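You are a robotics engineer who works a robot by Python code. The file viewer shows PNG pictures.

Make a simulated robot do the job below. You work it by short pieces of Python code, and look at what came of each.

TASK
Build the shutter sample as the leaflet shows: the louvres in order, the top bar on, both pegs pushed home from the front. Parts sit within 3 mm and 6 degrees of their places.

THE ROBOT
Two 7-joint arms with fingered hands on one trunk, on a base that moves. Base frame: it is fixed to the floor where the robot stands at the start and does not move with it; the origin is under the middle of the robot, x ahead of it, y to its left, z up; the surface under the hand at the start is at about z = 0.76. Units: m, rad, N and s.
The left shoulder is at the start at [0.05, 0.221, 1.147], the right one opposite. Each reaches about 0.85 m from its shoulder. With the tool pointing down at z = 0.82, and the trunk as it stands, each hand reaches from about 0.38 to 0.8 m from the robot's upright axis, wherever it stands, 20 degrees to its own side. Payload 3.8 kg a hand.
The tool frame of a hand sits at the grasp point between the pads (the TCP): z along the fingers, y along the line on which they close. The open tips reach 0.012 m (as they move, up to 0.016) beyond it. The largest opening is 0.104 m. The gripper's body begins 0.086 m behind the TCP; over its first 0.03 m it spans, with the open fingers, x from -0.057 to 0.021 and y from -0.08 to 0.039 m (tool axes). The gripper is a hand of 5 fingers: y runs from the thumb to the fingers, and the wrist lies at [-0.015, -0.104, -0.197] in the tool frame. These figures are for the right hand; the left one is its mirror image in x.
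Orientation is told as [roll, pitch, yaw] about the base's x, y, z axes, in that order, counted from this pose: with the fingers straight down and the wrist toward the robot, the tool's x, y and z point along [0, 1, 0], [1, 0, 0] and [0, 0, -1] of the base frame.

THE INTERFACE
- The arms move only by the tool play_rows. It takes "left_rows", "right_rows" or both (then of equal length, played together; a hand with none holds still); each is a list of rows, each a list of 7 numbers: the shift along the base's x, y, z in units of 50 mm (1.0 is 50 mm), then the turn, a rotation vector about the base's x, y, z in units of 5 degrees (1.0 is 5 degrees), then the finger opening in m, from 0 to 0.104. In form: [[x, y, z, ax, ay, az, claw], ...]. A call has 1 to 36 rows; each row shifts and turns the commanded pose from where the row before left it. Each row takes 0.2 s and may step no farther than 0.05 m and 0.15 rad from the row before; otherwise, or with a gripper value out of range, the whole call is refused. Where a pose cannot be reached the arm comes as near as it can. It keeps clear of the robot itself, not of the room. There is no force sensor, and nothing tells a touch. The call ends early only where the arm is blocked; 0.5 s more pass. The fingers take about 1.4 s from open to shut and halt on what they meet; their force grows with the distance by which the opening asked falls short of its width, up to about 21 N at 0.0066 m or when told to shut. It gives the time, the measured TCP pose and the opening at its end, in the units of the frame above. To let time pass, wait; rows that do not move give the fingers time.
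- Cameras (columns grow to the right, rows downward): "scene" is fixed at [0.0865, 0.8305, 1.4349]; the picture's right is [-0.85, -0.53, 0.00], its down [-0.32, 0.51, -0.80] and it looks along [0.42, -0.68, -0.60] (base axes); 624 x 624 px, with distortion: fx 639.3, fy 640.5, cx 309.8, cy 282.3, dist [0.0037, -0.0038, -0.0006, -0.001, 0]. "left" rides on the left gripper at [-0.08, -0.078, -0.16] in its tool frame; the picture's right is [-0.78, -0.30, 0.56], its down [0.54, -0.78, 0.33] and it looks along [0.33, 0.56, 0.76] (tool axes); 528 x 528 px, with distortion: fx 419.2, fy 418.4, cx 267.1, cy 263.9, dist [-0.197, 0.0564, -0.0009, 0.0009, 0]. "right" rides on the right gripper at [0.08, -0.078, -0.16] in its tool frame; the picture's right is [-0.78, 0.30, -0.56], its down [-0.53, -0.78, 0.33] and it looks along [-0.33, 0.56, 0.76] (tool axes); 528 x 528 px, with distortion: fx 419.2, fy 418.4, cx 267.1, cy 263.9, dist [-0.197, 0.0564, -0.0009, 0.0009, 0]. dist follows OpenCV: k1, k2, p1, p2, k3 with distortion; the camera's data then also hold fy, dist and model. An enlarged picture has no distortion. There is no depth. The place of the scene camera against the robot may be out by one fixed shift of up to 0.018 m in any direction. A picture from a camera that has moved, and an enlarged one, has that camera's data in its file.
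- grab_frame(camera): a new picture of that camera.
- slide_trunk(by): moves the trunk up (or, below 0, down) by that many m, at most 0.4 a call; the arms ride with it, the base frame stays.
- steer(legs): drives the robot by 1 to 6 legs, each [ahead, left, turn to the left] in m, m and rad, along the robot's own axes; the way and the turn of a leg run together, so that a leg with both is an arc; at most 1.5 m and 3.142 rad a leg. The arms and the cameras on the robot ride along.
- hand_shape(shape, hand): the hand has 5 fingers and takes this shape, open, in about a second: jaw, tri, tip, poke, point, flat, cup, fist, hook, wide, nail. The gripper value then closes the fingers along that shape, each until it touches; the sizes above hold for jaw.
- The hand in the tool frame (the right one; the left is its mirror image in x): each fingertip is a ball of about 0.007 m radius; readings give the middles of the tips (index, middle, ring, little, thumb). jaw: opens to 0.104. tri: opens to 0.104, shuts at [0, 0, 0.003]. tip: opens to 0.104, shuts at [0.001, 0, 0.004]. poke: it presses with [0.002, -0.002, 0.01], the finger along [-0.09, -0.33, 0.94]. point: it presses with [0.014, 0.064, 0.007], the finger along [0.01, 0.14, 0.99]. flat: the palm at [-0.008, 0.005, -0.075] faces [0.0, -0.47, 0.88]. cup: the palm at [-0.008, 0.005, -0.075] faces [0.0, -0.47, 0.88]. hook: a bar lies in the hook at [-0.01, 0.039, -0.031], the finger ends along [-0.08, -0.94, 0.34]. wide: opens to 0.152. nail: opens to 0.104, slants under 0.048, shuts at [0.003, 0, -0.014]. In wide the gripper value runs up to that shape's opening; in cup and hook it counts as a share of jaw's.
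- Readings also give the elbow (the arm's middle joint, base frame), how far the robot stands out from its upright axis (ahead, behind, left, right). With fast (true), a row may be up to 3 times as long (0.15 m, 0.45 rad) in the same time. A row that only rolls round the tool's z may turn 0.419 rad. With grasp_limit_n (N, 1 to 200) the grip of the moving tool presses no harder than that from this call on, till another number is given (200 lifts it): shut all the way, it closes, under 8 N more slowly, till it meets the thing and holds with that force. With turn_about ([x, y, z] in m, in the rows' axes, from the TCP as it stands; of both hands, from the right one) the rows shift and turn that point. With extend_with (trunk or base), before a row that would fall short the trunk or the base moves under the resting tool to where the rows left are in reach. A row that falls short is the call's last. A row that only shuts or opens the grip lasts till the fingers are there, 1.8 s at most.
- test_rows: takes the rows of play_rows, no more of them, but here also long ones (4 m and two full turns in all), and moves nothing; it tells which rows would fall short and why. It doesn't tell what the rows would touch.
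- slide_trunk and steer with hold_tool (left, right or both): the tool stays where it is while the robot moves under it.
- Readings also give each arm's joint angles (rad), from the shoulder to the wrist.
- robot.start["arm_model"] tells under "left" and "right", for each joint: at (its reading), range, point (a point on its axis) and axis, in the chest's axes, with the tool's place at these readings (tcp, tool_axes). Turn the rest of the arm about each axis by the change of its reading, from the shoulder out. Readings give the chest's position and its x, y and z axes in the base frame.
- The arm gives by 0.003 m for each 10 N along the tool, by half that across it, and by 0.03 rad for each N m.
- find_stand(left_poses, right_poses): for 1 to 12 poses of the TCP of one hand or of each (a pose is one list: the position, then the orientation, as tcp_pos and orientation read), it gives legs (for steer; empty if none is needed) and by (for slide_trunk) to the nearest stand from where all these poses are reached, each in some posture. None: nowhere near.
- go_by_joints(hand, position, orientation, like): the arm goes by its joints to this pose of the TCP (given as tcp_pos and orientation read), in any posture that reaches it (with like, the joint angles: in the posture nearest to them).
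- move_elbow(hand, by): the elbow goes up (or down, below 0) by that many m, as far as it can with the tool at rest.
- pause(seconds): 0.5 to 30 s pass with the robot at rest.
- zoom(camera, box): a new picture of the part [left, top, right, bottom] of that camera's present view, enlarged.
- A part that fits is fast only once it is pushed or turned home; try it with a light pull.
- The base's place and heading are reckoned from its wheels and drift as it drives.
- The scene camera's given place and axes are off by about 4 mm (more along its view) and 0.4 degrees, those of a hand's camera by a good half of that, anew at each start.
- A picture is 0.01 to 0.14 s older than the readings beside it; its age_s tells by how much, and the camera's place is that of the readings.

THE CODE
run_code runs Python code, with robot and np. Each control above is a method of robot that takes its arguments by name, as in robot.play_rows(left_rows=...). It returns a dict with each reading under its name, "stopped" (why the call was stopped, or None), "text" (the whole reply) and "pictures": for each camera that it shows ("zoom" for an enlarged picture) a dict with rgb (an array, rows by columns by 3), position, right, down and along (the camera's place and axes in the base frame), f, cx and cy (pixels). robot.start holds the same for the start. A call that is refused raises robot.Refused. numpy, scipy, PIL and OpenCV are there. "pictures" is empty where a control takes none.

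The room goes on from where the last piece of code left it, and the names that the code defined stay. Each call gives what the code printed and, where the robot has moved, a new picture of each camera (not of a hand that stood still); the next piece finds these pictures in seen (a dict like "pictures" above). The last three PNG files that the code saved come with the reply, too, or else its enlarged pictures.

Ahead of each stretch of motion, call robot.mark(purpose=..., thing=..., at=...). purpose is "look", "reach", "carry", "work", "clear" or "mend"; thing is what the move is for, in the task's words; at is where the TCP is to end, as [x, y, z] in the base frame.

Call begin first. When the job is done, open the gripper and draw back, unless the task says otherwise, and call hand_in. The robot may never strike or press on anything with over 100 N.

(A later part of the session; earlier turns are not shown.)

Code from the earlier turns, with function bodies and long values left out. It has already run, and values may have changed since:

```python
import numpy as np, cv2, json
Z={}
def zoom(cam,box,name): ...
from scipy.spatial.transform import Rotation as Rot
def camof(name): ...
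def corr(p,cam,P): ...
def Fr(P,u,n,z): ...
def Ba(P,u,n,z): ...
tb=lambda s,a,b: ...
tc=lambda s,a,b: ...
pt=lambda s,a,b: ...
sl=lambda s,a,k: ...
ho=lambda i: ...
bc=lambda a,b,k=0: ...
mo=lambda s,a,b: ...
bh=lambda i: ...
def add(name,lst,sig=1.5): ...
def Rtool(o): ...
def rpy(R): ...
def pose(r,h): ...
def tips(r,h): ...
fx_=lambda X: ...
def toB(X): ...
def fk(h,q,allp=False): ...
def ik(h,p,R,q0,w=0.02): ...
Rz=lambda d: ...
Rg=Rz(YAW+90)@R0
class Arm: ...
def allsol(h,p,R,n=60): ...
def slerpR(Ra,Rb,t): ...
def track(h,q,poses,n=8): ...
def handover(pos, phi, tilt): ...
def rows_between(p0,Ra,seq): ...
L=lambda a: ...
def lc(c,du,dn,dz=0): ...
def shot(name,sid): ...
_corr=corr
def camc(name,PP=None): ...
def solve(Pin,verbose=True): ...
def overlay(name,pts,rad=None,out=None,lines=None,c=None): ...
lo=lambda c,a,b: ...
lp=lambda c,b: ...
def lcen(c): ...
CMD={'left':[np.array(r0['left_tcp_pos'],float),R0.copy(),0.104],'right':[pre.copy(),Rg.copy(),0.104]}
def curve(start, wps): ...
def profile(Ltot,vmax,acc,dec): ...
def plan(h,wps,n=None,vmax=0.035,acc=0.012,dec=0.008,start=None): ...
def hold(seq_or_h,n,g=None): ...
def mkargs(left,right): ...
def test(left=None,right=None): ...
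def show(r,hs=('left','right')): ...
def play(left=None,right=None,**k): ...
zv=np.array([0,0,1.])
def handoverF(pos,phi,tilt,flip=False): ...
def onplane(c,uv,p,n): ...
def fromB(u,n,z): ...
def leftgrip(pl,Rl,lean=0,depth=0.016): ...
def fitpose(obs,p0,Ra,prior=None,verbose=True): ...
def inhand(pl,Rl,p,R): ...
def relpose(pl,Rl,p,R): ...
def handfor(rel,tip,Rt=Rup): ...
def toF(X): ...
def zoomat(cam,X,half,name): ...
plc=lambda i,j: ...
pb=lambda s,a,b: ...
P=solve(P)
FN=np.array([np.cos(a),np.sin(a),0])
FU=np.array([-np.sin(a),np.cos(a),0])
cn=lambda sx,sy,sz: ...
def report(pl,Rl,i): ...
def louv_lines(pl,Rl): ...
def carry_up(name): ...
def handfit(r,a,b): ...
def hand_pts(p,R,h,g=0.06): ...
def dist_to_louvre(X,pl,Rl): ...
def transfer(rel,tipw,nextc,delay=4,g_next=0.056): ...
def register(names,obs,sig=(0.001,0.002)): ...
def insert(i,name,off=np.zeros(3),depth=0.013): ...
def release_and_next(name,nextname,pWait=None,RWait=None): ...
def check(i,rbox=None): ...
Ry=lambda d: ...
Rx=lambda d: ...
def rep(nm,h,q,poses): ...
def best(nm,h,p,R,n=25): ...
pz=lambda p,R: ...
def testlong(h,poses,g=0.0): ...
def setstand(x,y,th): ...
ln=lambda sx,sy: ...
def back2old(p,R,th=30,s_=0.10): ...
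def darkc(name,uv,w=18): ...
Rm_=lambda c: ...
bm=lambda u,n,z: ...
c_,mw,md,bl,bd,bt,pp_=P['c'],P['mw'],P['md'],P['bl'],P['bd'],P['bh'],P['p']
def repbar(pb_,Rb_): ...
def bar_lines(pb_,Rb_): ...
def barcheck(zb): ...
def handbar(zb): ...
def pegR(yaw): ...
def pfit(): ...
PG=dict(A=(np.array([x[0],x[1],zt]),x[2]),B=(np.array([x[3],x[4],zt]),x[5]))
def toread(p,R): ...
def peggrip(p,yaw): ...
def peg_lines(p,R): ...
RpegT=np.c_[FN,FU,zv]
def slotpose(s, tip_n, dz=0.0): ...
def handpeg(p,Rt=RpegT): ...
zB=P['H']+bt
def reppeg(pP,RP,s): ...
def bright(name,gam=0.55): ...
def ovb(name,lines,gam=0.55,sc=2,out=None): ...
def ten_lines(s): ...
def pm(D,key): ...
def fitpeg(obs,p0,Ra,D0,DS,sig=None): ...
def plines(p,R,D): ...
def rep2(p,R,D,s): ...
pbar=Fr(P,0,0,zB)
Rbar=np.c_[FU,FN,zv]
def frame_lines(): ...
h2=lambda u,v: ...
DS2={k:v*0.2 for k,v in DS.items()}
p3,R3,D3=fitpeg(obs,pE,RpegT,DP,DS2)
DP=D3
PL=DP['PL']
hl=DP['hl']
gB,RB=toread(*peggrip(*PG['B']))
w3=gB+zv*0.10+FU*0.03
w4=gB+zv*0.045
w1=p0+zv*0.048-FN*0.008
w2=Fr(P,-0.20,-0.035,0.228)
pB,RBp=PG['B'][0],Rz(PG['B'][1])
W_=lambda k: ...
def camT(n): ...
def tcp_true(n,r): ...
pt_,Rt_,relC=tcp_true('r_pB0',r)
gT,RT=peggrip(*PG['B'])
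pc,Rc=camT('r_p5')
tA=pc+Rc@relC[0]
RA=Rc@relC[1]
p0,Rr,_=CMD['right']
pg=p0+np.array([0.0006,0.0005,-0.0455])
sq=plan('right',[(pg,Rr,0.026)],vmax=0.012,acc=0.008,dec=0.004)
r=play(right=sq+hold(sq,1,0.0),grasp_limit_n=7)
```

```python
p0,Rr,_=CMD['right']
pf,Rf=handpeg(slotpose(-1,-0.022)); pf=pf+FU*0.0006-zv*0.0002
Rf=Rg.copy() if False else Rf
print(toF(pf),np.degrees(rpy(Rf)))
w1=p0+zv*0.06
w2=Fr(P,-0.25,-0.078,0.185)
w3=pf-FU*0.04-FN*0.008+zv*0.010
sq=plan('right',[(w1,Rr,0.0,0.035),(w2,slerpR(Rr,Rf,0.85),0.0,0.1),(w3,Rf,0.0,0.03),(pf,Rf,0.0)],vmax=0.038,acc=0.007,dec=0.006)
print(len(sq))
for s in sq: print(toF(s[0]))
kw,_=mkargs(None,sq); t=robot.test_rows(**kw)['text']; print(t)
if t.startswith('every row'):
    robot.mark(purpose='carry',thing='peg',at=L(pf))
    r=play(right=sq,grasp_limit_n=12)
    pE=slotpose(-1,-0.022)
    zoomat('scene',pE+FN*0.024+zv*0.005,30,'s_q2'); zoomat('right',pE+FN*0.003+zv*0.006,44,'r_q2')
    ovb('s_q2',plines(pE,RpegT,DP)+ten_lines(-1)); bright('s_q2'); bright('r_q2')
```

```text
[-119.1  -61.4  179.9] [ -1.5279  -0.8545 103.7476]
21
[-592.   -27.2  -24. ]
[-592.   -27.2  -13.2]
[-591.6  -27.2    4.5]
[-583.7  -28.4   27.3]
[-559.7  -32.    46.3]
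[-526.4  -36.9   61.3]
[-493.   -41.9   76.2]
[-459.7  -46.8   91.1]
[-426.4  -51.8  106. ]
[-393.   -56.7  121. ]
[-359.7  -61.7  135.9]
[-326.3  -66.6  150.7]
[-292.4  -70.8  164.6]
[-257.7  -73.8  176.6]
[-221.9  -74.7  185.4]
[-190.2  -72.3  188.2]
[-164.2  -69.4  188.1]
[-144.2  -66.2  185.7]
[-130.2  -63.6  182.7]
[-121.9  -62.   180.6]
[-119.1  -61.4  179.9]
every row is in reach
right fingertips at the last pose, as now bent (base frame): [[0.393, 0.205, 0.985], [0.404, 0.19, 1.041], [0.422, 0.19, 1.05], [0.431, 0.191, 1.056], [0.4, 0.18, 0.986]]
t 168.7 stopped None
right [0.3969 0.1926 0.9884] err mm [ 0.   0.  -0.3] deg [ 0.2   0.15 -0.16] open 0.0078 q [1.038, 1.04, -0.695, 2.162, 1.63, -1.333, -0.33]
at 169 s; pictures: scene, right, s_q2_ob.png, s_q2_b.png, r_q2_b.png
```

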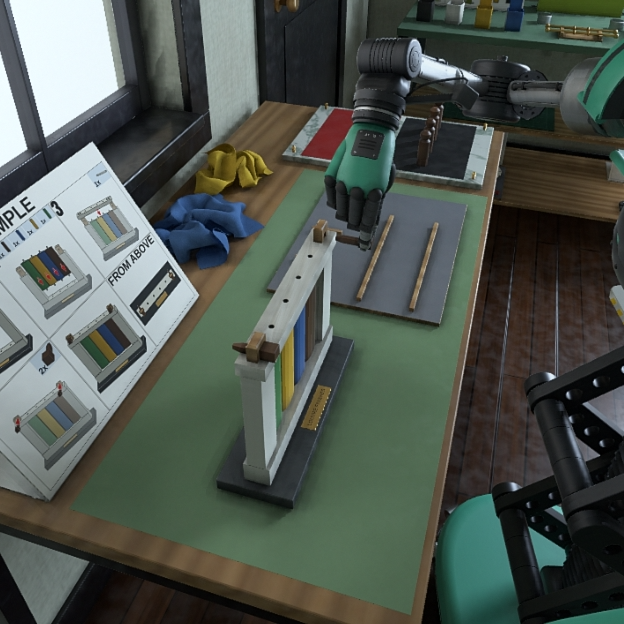

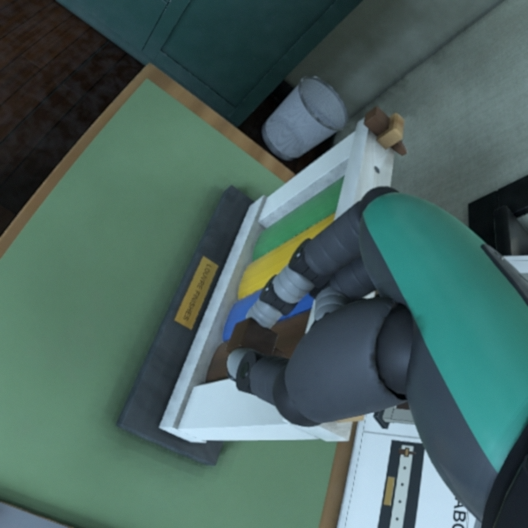

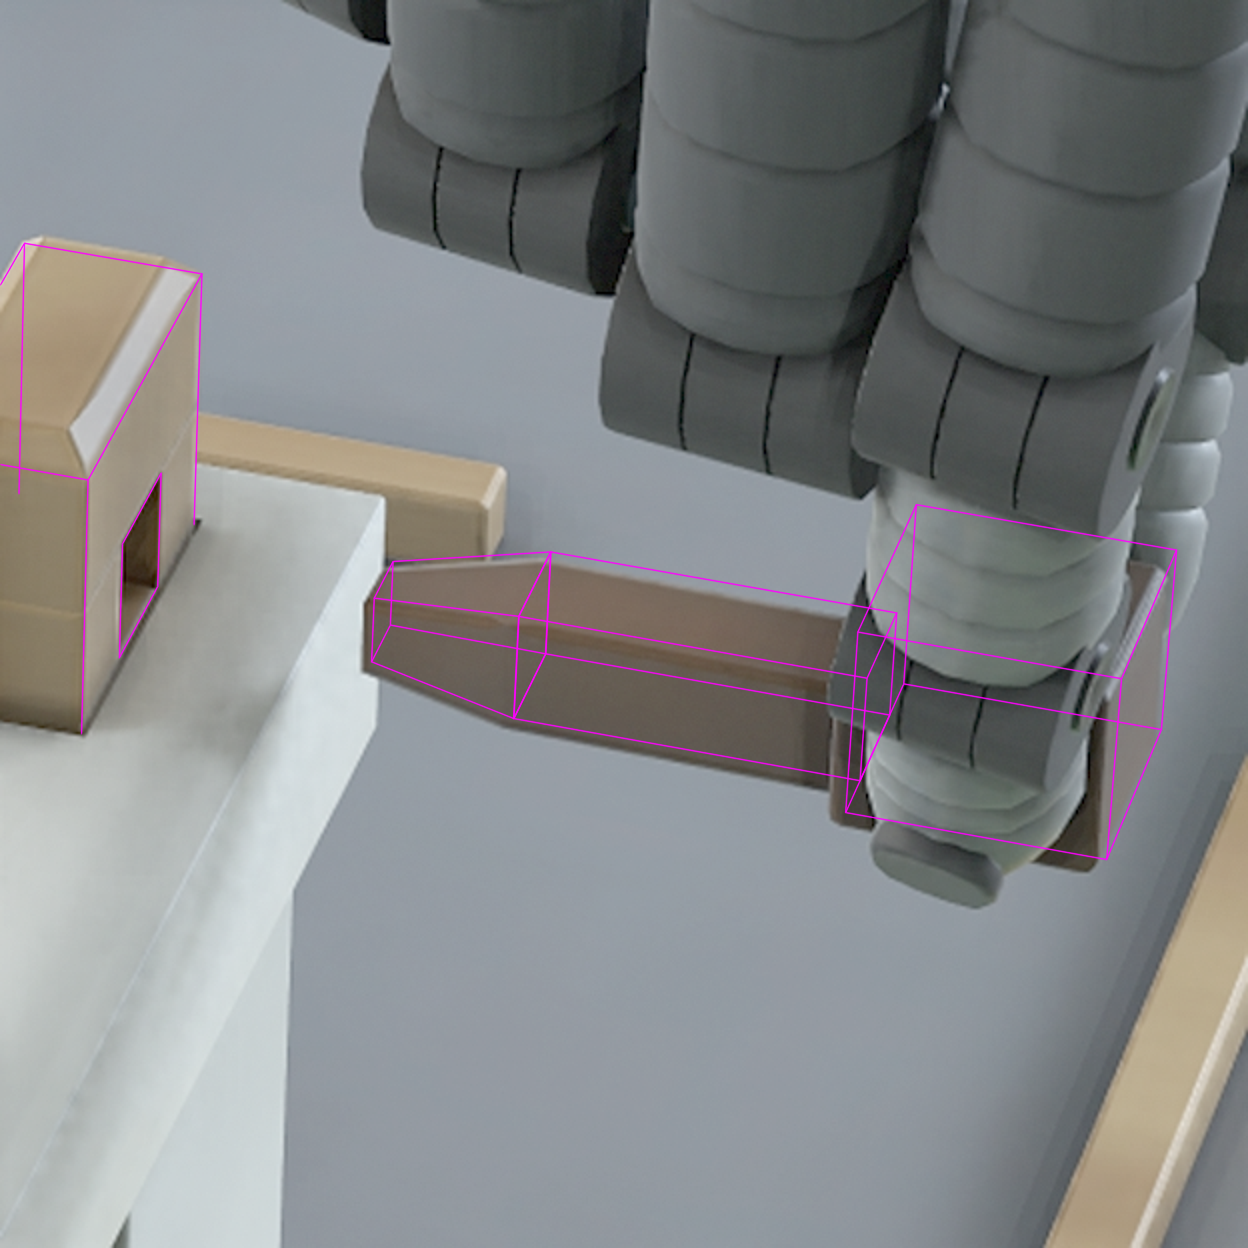

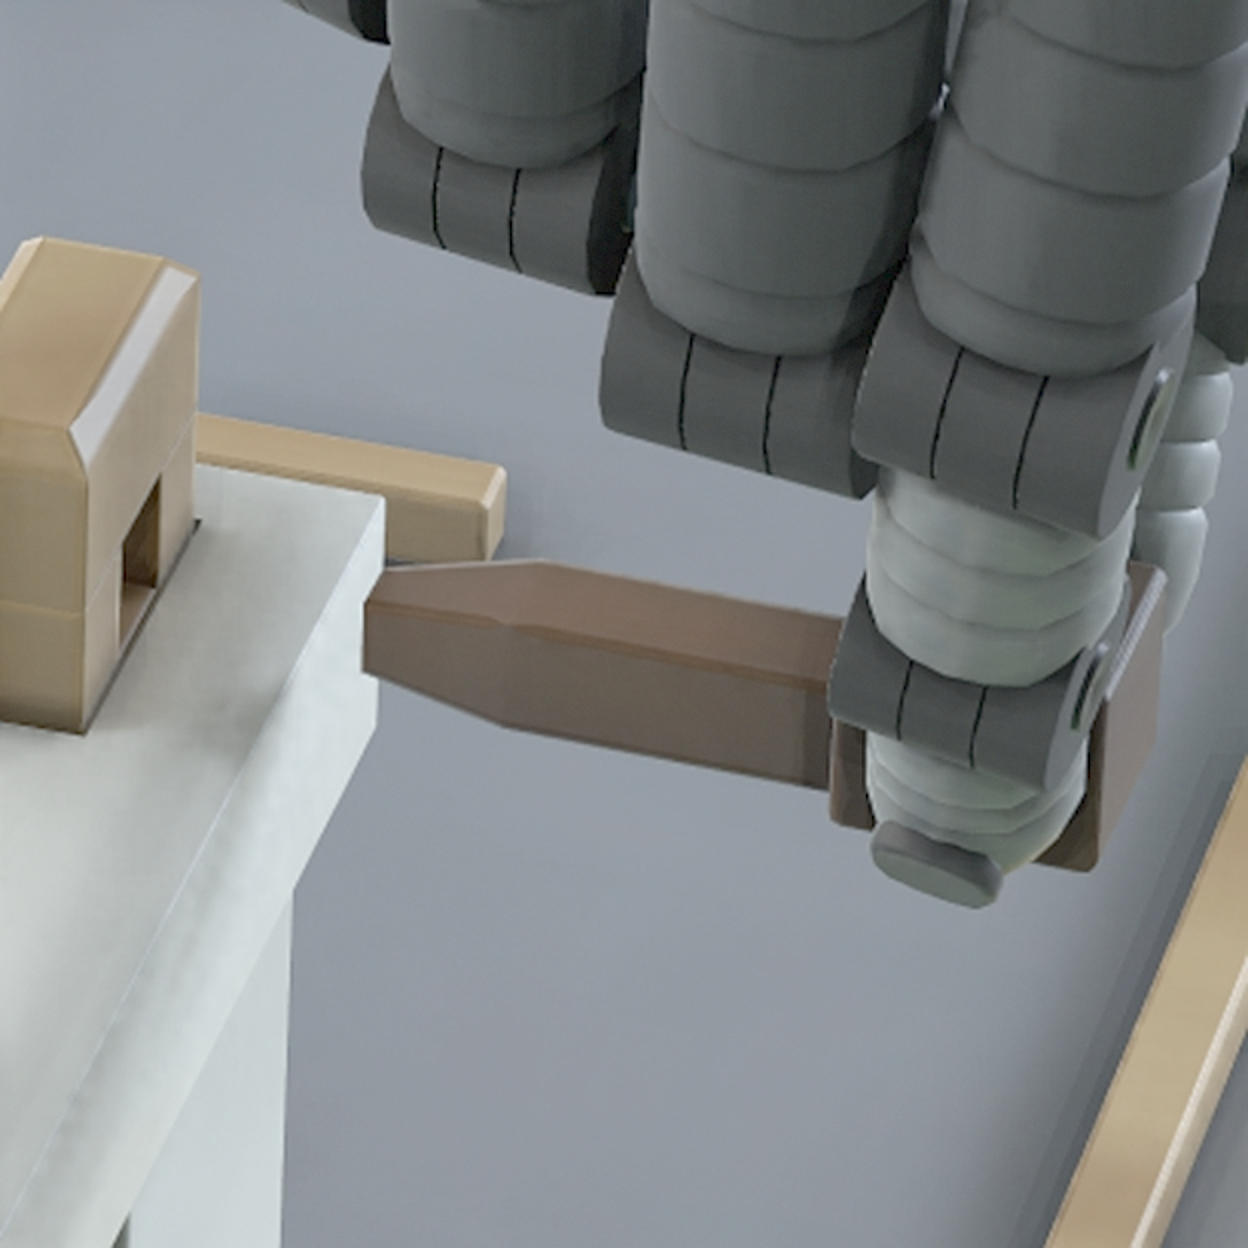

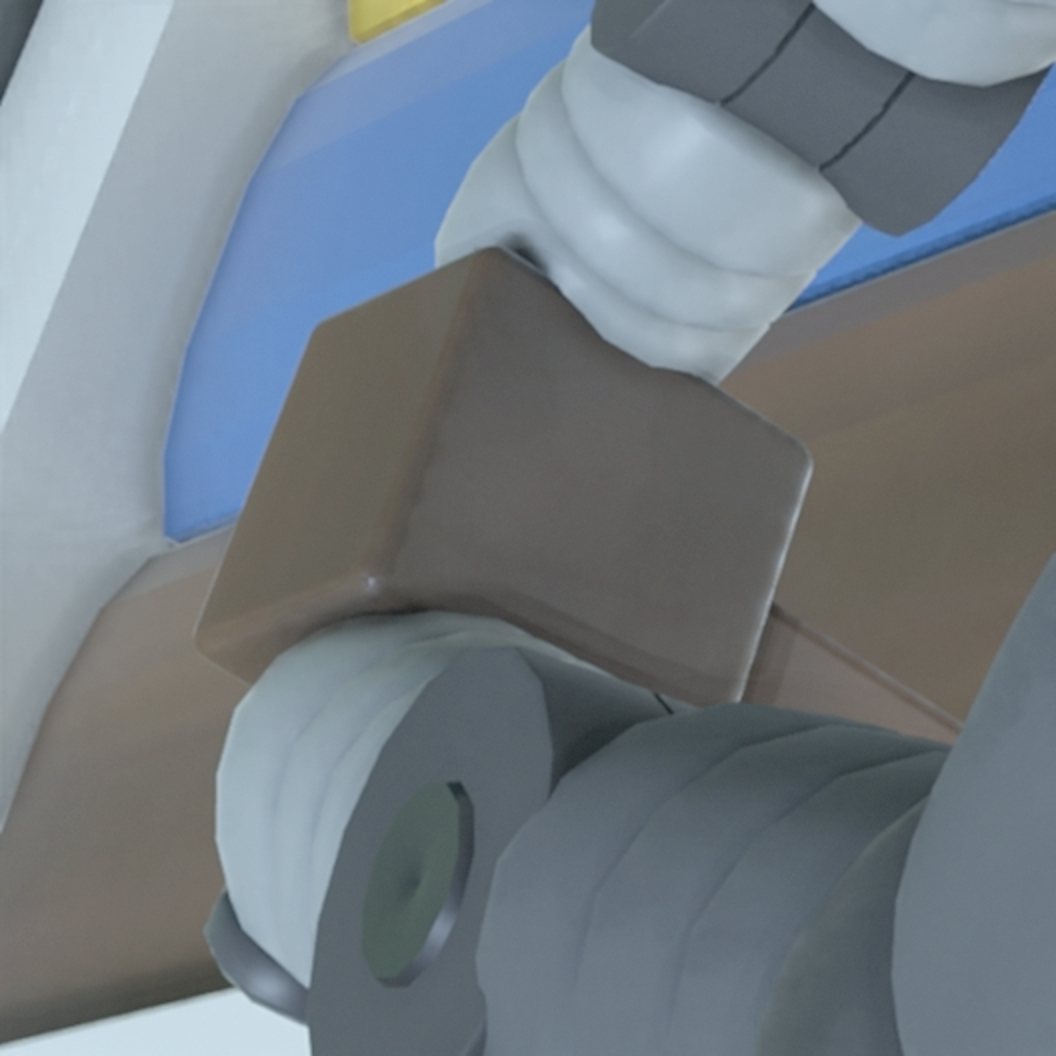

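```python
zoom('right',[150,270,370,490],'r_q3'); zoom('right',[180,95,420,335],'r_q4')
ovb('r_q3',frame_lines(),gam=0.8); bright('r_q3',0.8); bright('r_q4',0.8)
print([toF(t) for t in tips(r,'right')])
```

```text
[array([-105.8,  -63. ,  174.5]), array([-122.2,  -55.4,  237.7]), array([-125.5,  -38. ,  246.4]), array([-125.8,  -26.2,  251.6]), array([-131.1,  -63.6,  176.1])]
at 169 s; pictures: r_q3_ob.png, r_q3_b.png, r_q4_b.png
```

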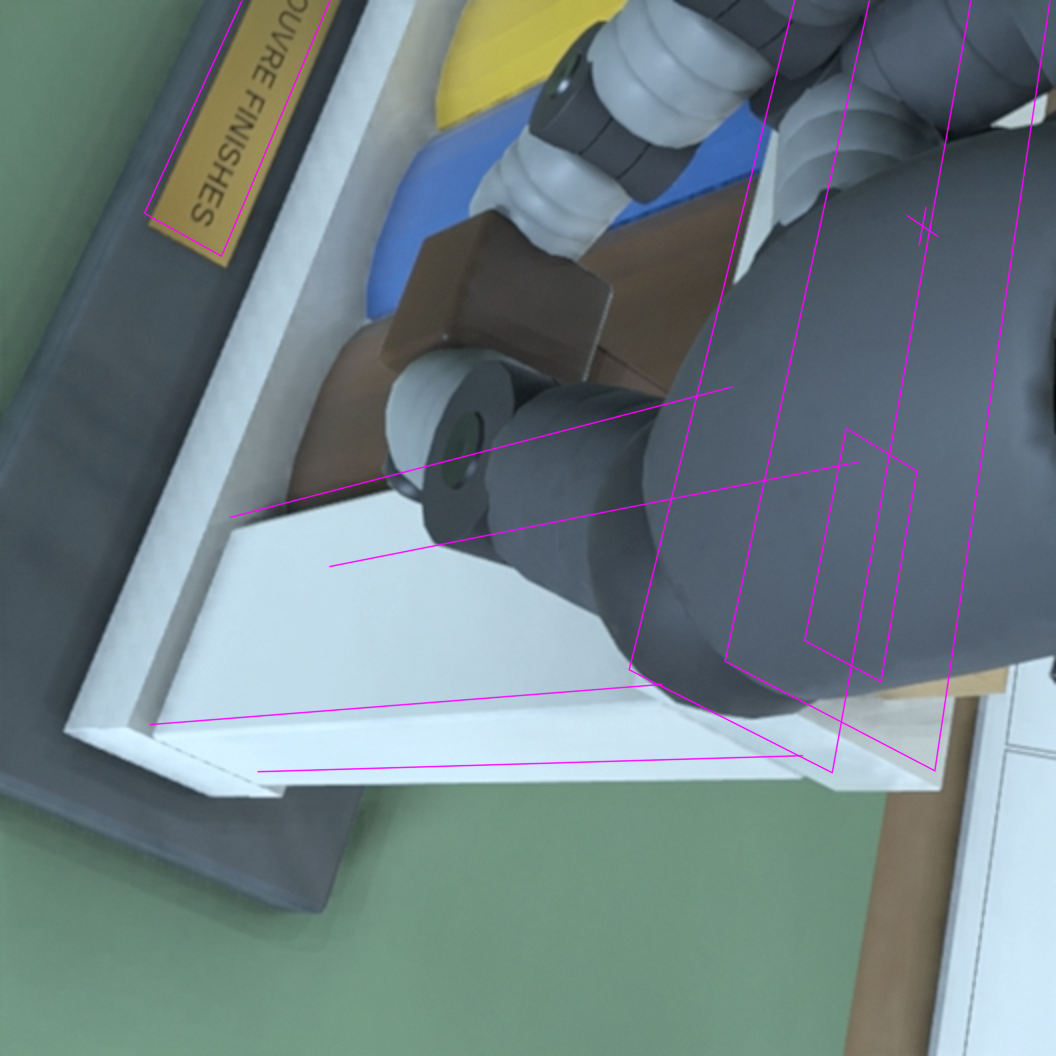

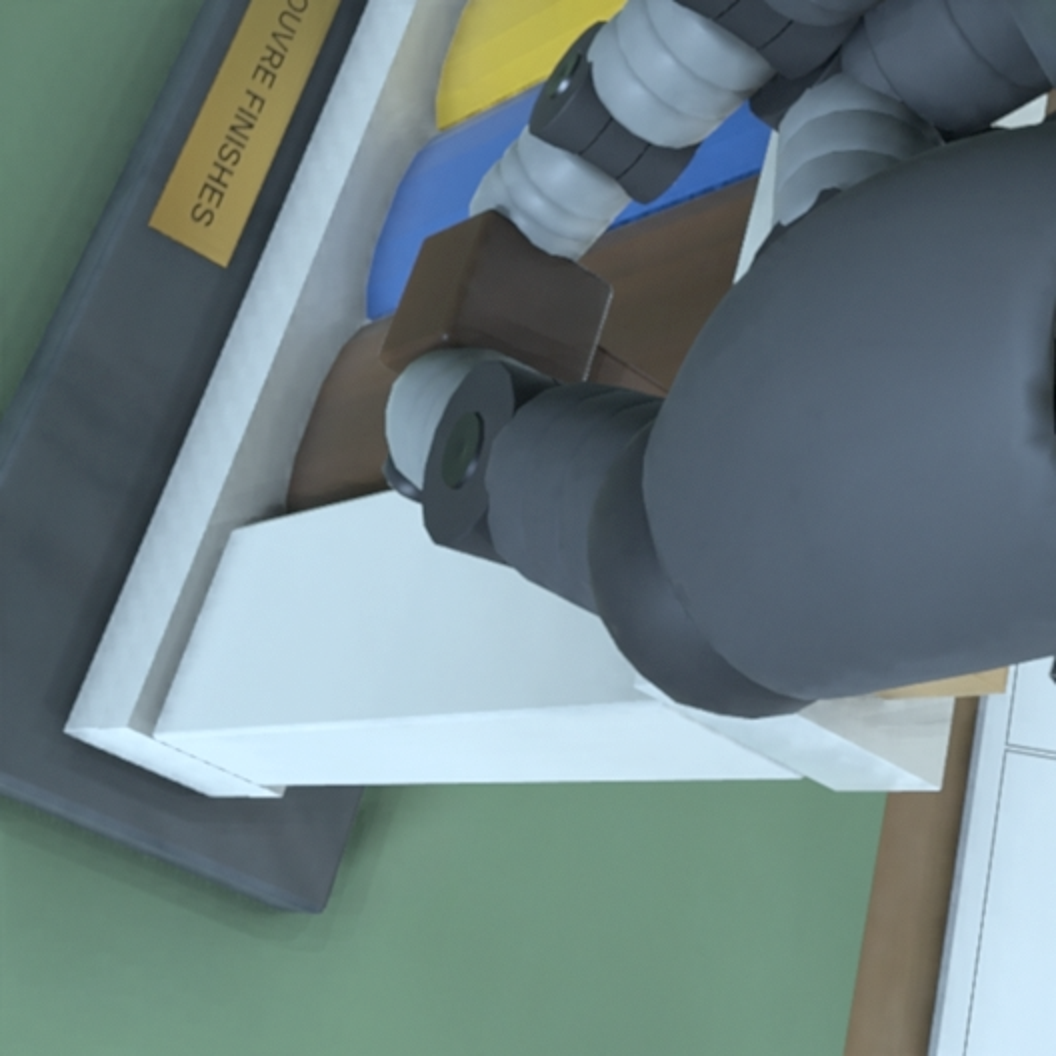

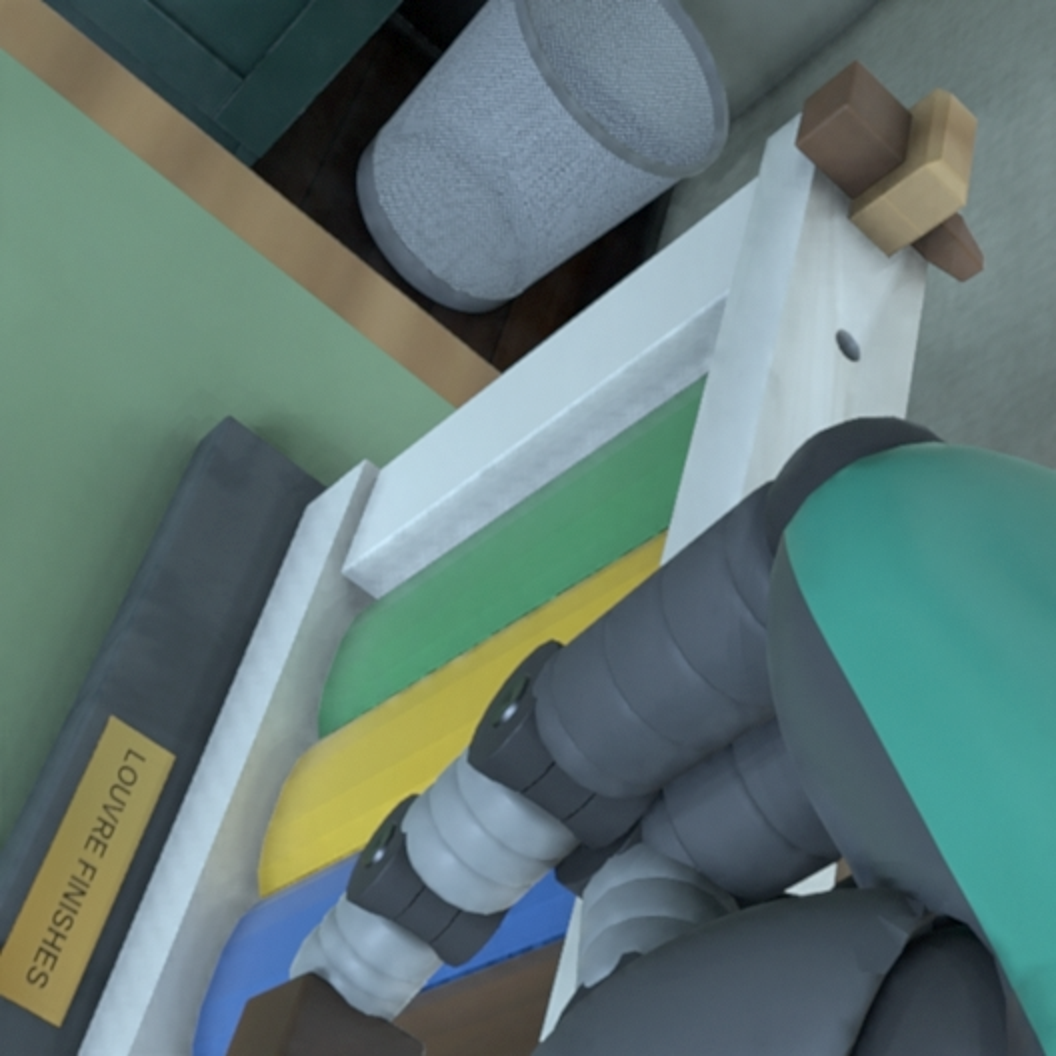

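```python
register(['r_q2','r_q3','r_q4'],[('r_q3',pb(-1,1,-1),h2(232,530)),('r_q3',pb(-1,-1,-1),h2(153,737)),('r_q3',plc(0,1),h2(226,267)),('r_q3',plc(0,0),h2(149,225)),
 ('r_q3',Fr(P,-bl,bd,zB),h2(941,790)),('r_q3',Fr(P,-bl,bd,zB-bt),h2(836,791)),('r_q3',Fr(P,-bl,-bd,zB-bt),h2(633,685)),
 ('r_q4',Fr(P,1.5*P['p'],0,zB),h2(848,345)),('r_q4',pb(1,-1,-1),h2(342,571)),('r_q4',plc(1,1),h2(175,757)),('r_q4',plc(1,0),h2(111,715))],sig=(0.002,0.006))
obs=[('r_q2',('hb',1,1),(494,244)),('r_q2',('hf',1,1),(817,452)),('r_q2',('hb',1,0),(316,324)),('r_q2',('hb',-1,0),(191,647)),('r_q2',('hb',-1,1),(375,590)),
 ('r_q2',[('hf',1,1),('hf',-1,1)],(741,700)),
 ('r_q2',[('s0',1,1),('s1',1,1)],(776,603)),('r_q2',[('s0',1,1),('s1',1,1)],(962,724)),
 ('s_q2',('t',1,1),(365,604)),('s_q2',('t',1,0),(362,670)),('s_q2',('t',-1,1),(384,567)),('s_q2',('s1',1,1),(508,625)),('s_q2',('s1',1,0),(506,726)),('s_q2',('s1',-1,1),(540,559)),
 ('s_q2',[('s0',1,1),('s1',1,1)],(820,684)),('s_q2',[('s0',1,0),('s1',1,0)],(826,788)),('s_q2',('hb',1,0),(1096,873)),('s_q2',('hf',1,0),(830,823)),('s_q2',('hb',-1,1),(1167,568))]
p4,R4,D4=fitpeg(obs,pE,RpegT,DP,DS2); rep2(p4,R4,D4,-1)
ovb('r_q2',plines(p4,R4,D4)); ovb('s_q2',plines(p4,R4,D4)+ten_lines(-1))
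```

```text
register [ 0.1 -0.2  0.9  5.6 -3.8 -3.6] res [ 0.6 -0.4 -0.6  0.2 -0.  -0.2  0.  -0.8 -0.2 -0.1  0.6 -0.   0.1  0.6 -0.8 -0.1 -0.6  0.9  0.3 -0.4  0.6  0. ]
res [ 0.1 -0.4 -0.4 -0.2 -0.8 -0.6 -1.4  0.7 -1.5 -1.3 -0.7 -0.2  0.4 -0.4  0.3 -0.1 -0.4  0.   0.5 -0.2 -0.1 -0.9  0.2  0.7  0.5 -0.5 -0.4 -2.4 -1.  -0.4 -0.5
 -1.7 -1.9  0.4 -0.7 -0.2  0.  -0.1 -0.1 -0.5 -0.4  0.  -0.1  0.3]
{'hl': np.float64(8.42), 'hw': np.float64(7.65), 'hh': np.float64(13.51), 'sw': np.float64(3.93), 'sh': np.float64(7.72), 'z0': np.float64(-0.0), 'sx': np.float64(30.85), 'PL': np.float64(40.79), 'tw': np.float64(2.24), 't0': np.float64(1.21), 't1': np.float64(6.07)}
sd [0.07 0.09 0.09 0.56 0.23 0.23]
tip [-118.8  -21.2  169.7] taper start [-118.5  -31.1  170. ] head front [-118.   -53.5  170.2] slot [-117.6   -5.9  171.4] rot (u,n,z) [ 0.5 -0.3 -1.3]
at 169 s; pictures: r_q2_ob.png, s_q2_ob.png
```

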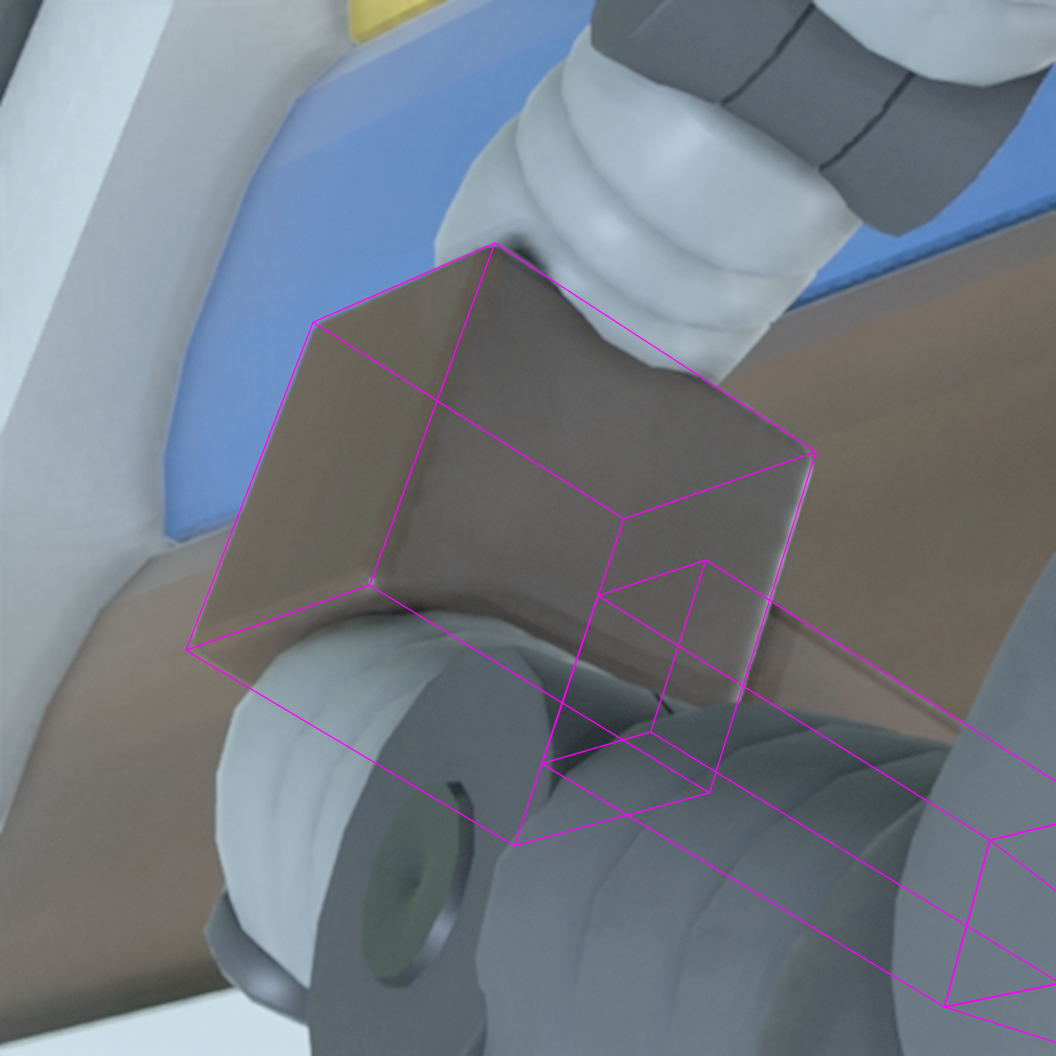

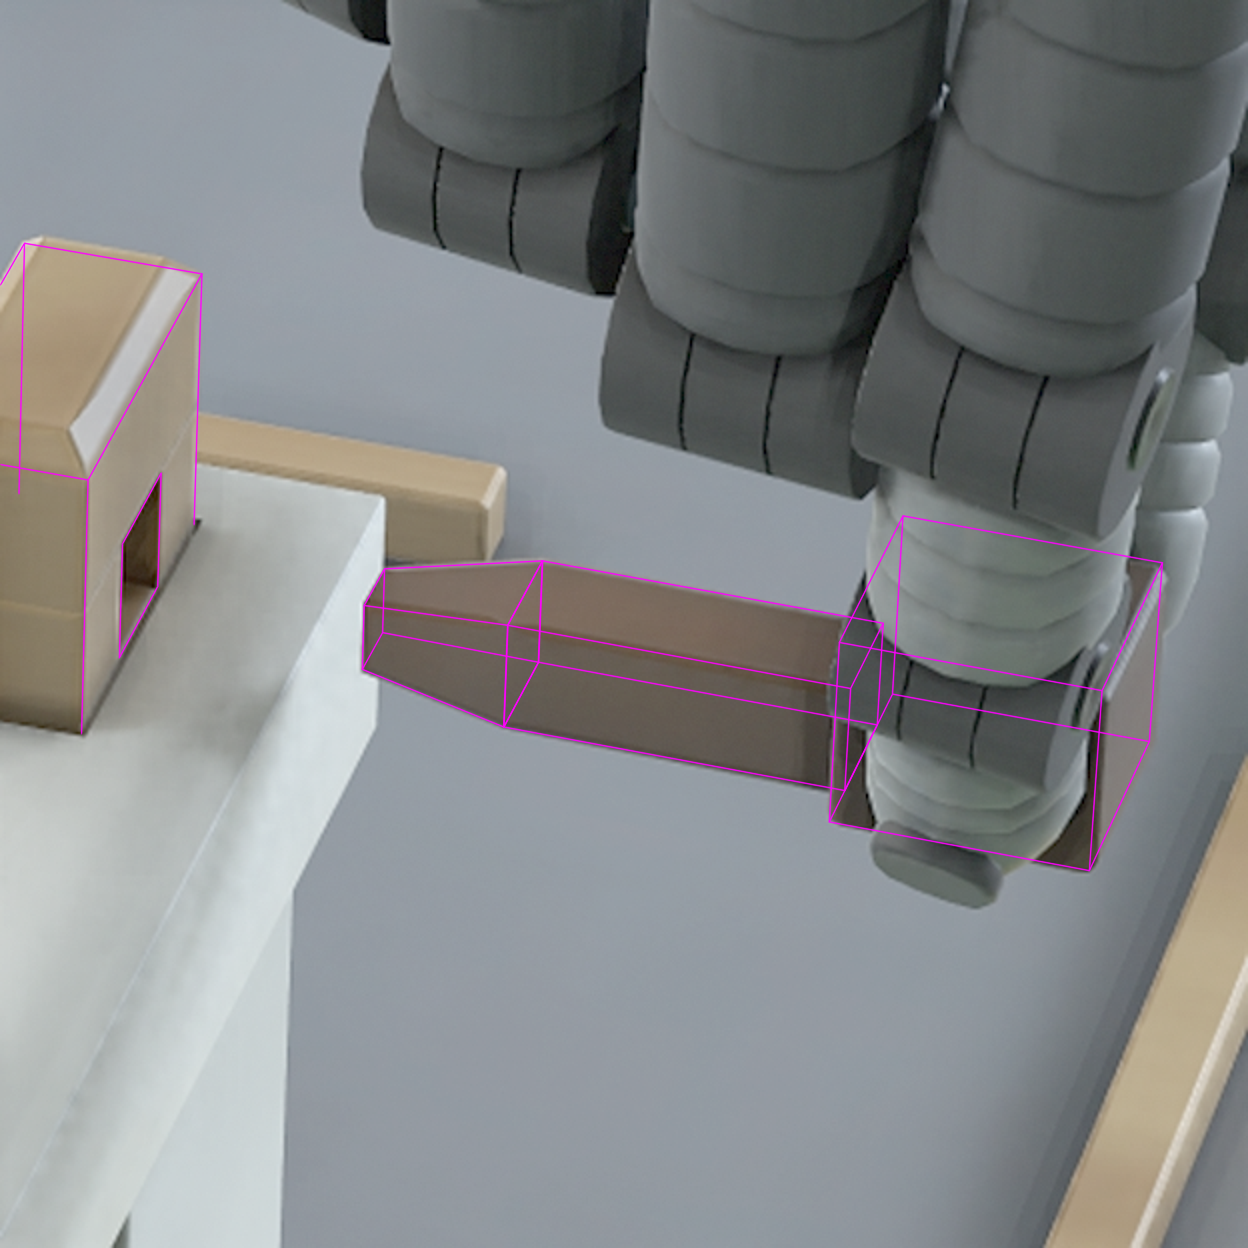

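```python
relP=relpose(p4,R4,CMD['right'][0],CMD['right'][1])
pa,Ra=handpeg(slotpose(-1,-0.016,dz=-0.0001)); pb_,_=handpeg(slotpose(-1,-0.0065,dz=-0.0001))
print((pb_-CMD['right'][0])*1000)
robot.mark(purpose='carry',thing='peg',at=L(pb_))
sq=plan('right',[(pa,Ra,0.0),(pb_,Ra,0.0)],n=4,vmax=0.006,acc=0.004,dec=0.003)
r=play(right=sq,grasp_limit_n=12)
pE=slotpose(-1,-0.0065)
zoomat('scene',pE+FN*0.022+zv*0.005,26,'s_q5'); zoomat('right',pE+FN*0.003+zv*0.006,44,'r_q5'); zoom('right',[130,270,350,490],'r_q6')
ovb('s_q5',plines(pE,RpegT,DP)+ten_lines(-1)); bright('r_q5'); bright('r_q6',0.8)
```

```text
[14.0062  3.8355  1.0287]
t 169.8 stopped None
right [0.4101 0.1956 0.9891] err mm [-0.8 -0.8 -0.7] deg [0.01 0.15 0.01] open 0.0079 q [1.052, 1.012, -0.696, 2.105, 1.642, -1.353, -0.391]
at 170 s; pictures: scene, right, s_q5_ob.png, r_q5_b.png, r_q6_b.png
```

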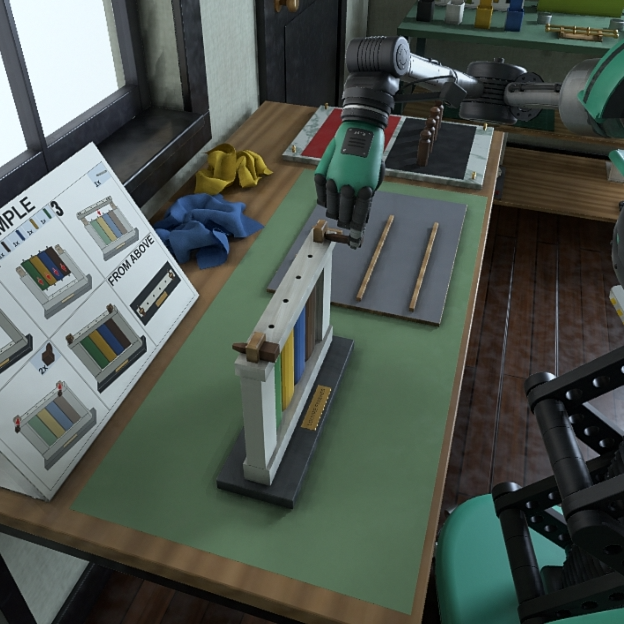

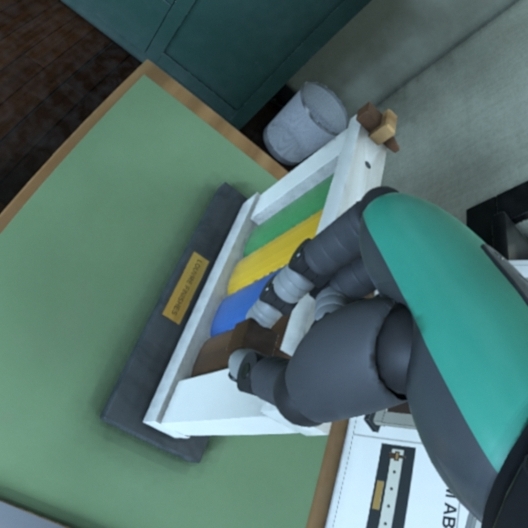

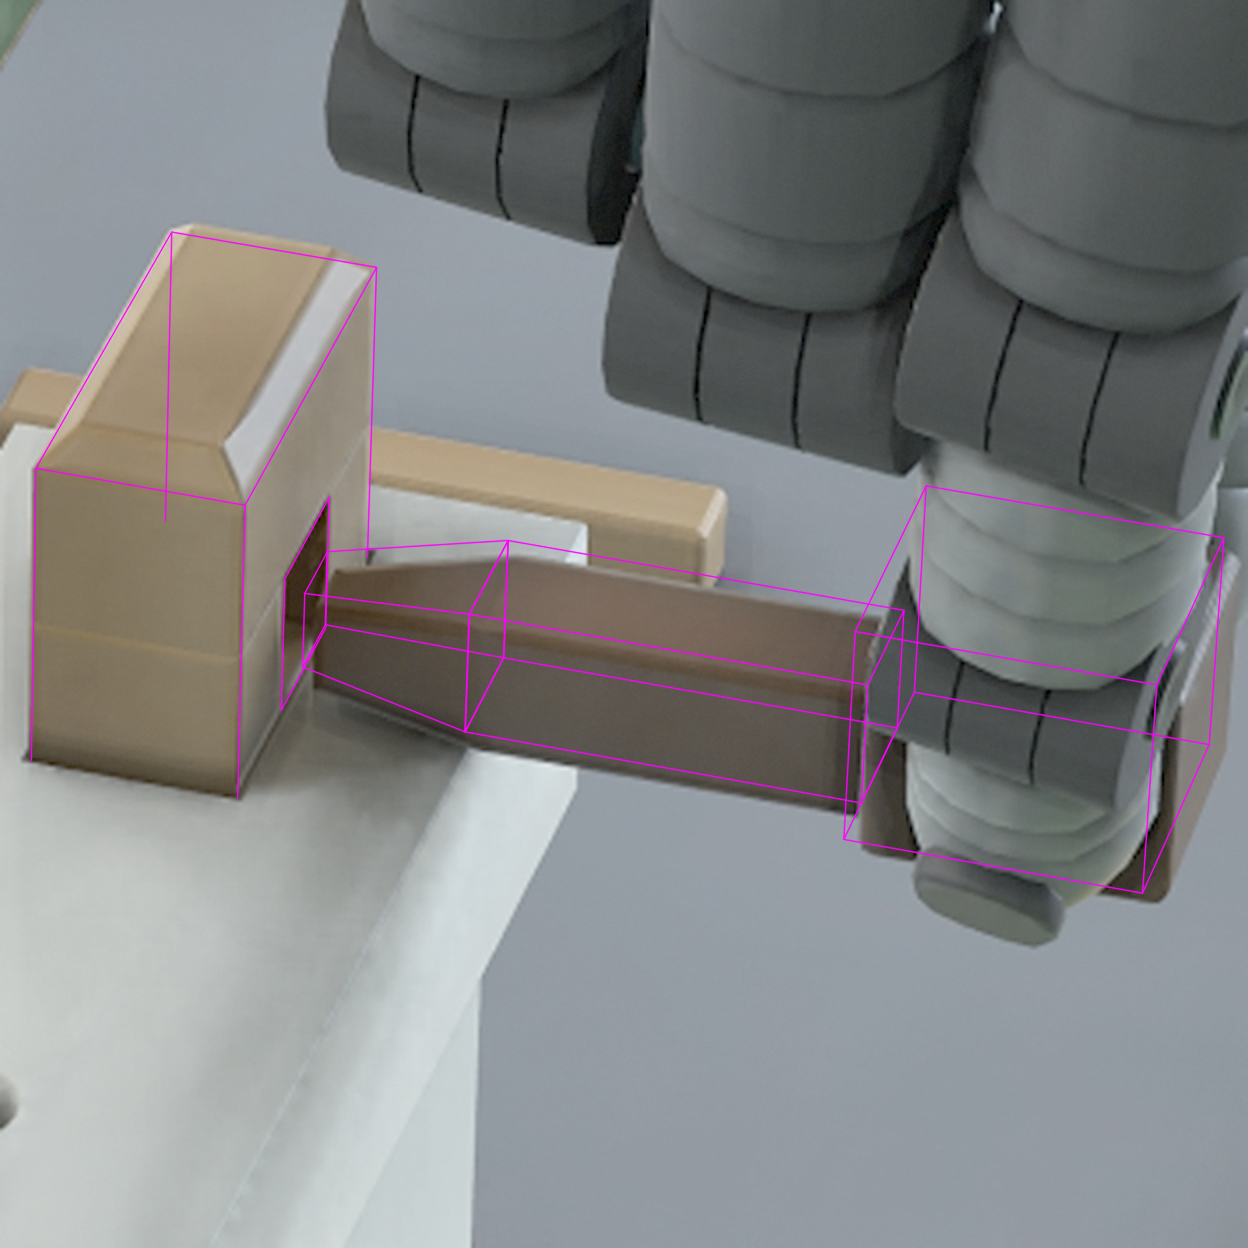

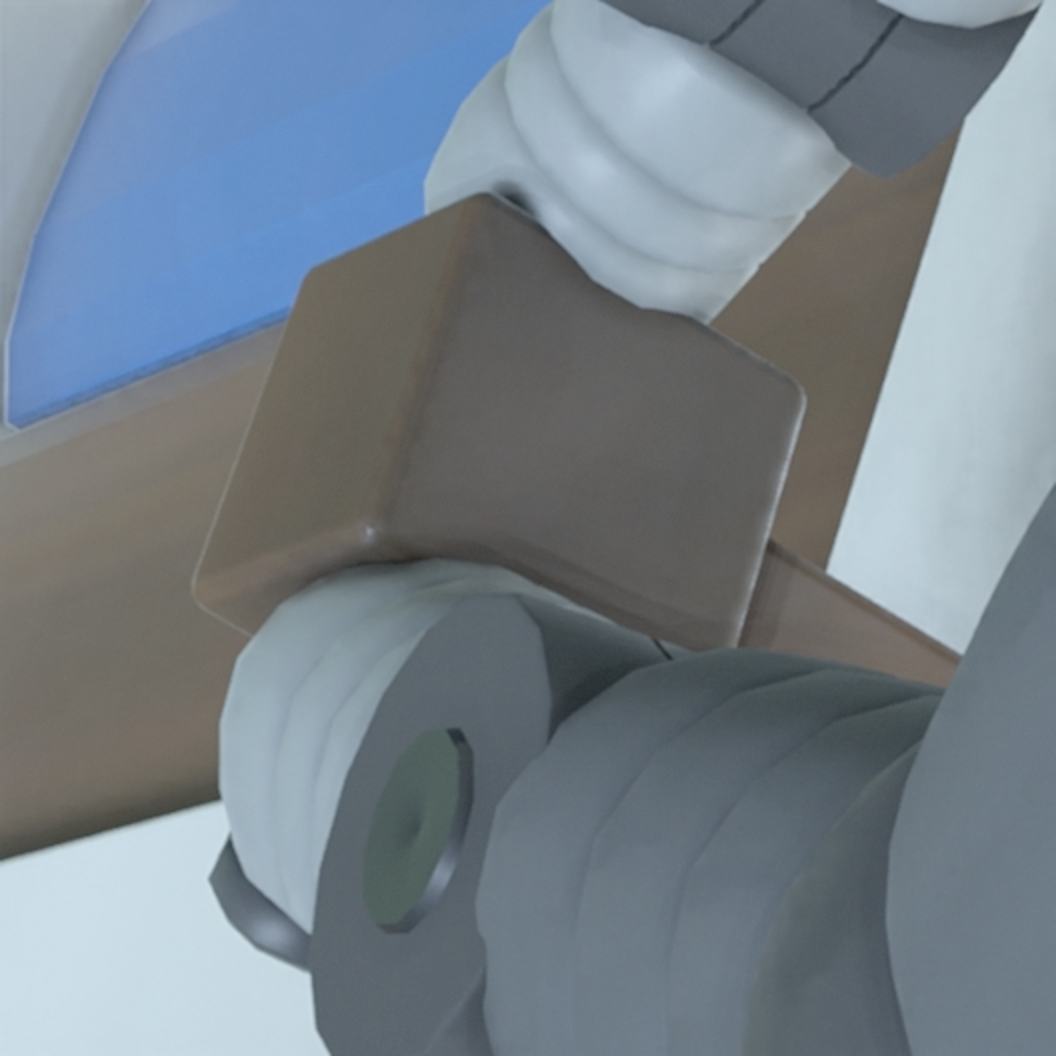

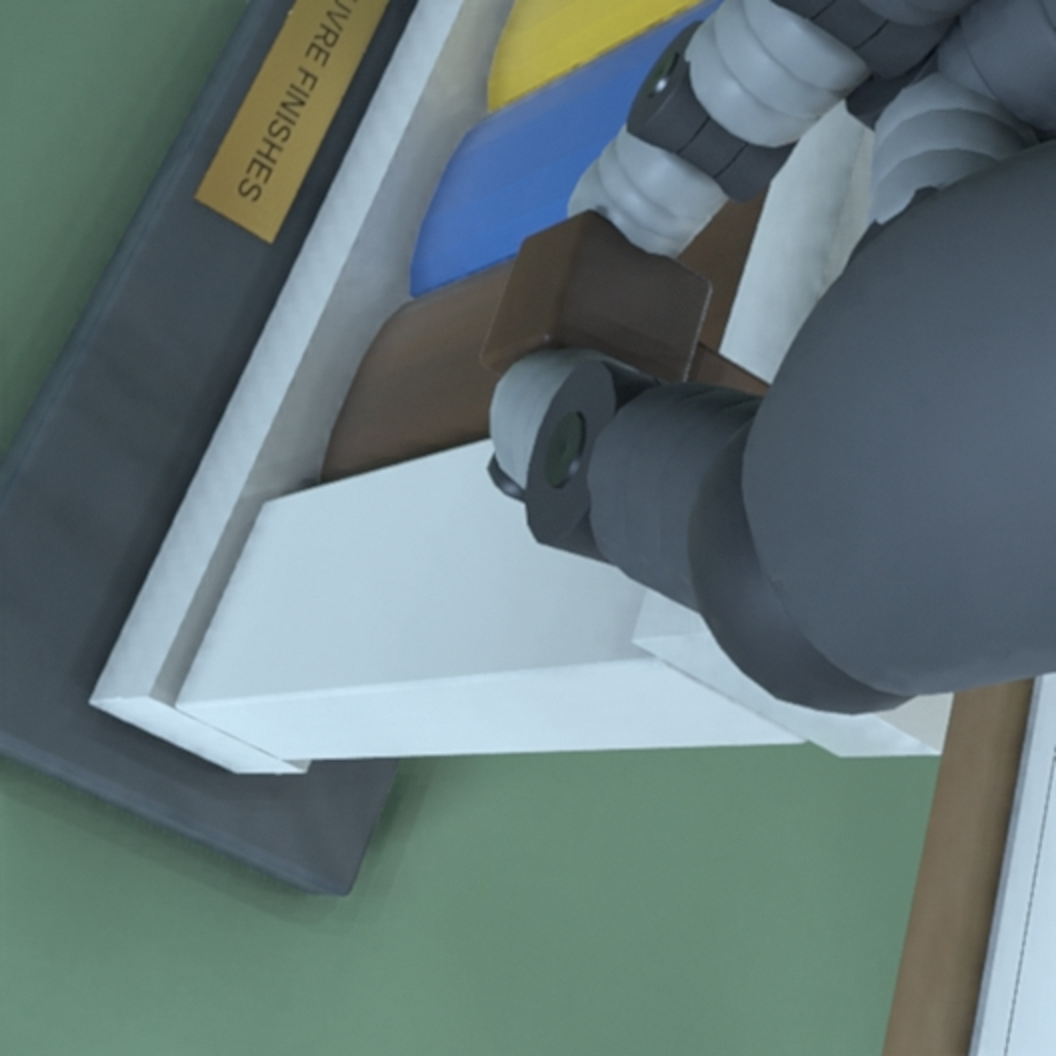

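```python
register(['r_q5','r_q6'],[('r_q6',pb(-1,1,-1),h2(264,502)),('r_q6',pb(-1,-1,-1),h2(176,707)),('r_q6',plc(0,1),h2(272,243)),('r_q6',plc(0,0),h2(194,199)),
 ('r_q6',Fr(P,-bl,bd,zB),h2(942,755)),('r_q6',Fr(P,-bl,bd,zB-bt),h2(838,757)),('r_q6',Fr(P,-bl,-bd,zB-bt),h2(632,641))],sig=(0.002,0.006))
obs=[('r_q5',('hb',1,1),(486,189)),('r_q5',('hf',1,1),(810,390)),('r_q5',('hb',1,0),(310,269)),('r_q5',('hb',-1,0),(188,597)),('r_q5',('hb',-1,1),(373,540)),
 ('r_q5',[('hf',1,1),('hf',-1,1)],(738,648)),
 ('r_q5',[('s0',1,1),('s1',1,1)],(771,538)),('r_q5',[('s0',1,1),('s1',1,1)],(960,657)),
 ('s_q5',('t',1,1),(315,611)),('s_q5',('t',1,0),(313,686)),('s_q5',('t',-1,1),(337,569)),('s_q5',('s1',1,0),(478,748)),('s_q5',('s1',-1,1),(518,555)),
 ('s_q5',[('s0',1,1),('s1',1,1)],(850,696)),('s_q5',[('s0',1,0),('s1',1,0)],(850,814)),('s_q5',('hb',1,0),(1166,905)),('s_q5',('hf',1,0),(862,852)),('s_q5',('hb',-1,1),(1242,553))]
p5,R5,D5=fitpeg(obs,pE,RpegT,DP,DS2); rep2(p5,R5,D5,-1)
```

```text
register [-0.9 -0.1 -0.3  2.4 -0.9 -1.2] res [ 0.7  0.1 -0.6  0.4 -0.3  0.1  0.2 -0.7 -0.9 -0.6  1.1 -0.1 -0.2  0.7]
res [-0.2 -0.  -0.8 -0.4 -1.2 -0.6 -0.9  0.  -1.6 -1.5 -1.7 -0.6  0.5  0.   0.2 -0.1 -0.2 -0.3  0.1 -0.2  0.3 -0.1  0.6 -1.2 -0.8 -2.1 -0.8 -1.4 -0.1 -2.2 -2.2
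  0.6 -0.3  0.2  0.3 -0.1 -0.2 -0.3 -0.4  0.1 -0.1  0.1]
{'hl': np.float64(8.45), 'hw': np.float64(7.68), 'hh': np.float64(13.56), 'sw': np.float64(3.94), 'sh': np.float64(7.72), 'z0': np.float64(-0.01), 'sx': np.float64(30.9), 'PL': np.float64(40.79), 'tw': np.float64(2.24), 't0': np.float64(1.21), 't1': np.float64(6.06)}
sd [0.07 0.09 0.08 0.55 0.22 0.23]
tip [-116.6   -7.4  170.8] taper start [-116.8  -17.3  171. ] head front [-117.3  -39.7  170.9] slot [-117.6   -5.9  171.4] rot (u,n,z) [-0.1  0.1  1.3]
at 170 s; pictures: none, as the robot has not moved
```

```python
p0,Rr,_=CMD['right']
Rn=Rz(-0.8)@Rr
pa=p0-FU*0.0001+zv*0.0004+FN*0.004; pb_=p0-FU*0.0001+zv*0.0004+FN*0.030
robot.mark(purpose='work',thing='peg',at=L(pb_))
sq=plan('right',[(pa,Rn,0.0),(pb_,Rn,0.0)],vmax=0.004,acc=0.002,dec=0.002)
r=play(right=sq,grasp_limit_n=12)
pHB=slotpose(-1,-P['td']+PL-hl); pE=slotpose(-1,-0.0074+0.030)
zoomat('scene',Fr(P,-c_,0.0,0.174),30,'s_q7'); zoomat('right',pE+FN*0.003+zv*0.006,44,'r_q7')
ovb('s_q7',plines(pE,RpegT,DP)+ten_lines(-1)+bar_lines(pbar,Rbar)); bright('r_q7')
```

```text
t 172.0 stopped None
right [0.44   0.2038 0.9912] err mm [ 0.1 -0.1  1. ] deg [0.01 0.15 0.3 ] open 0.0078 q [1.086, 0.96, -0.71, 1.99, 1.632, -1.382, -0.449]
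at 172 s; pictures: scene, right, r_q7.png, s_q7_ob.png, r_q7_b.png
```

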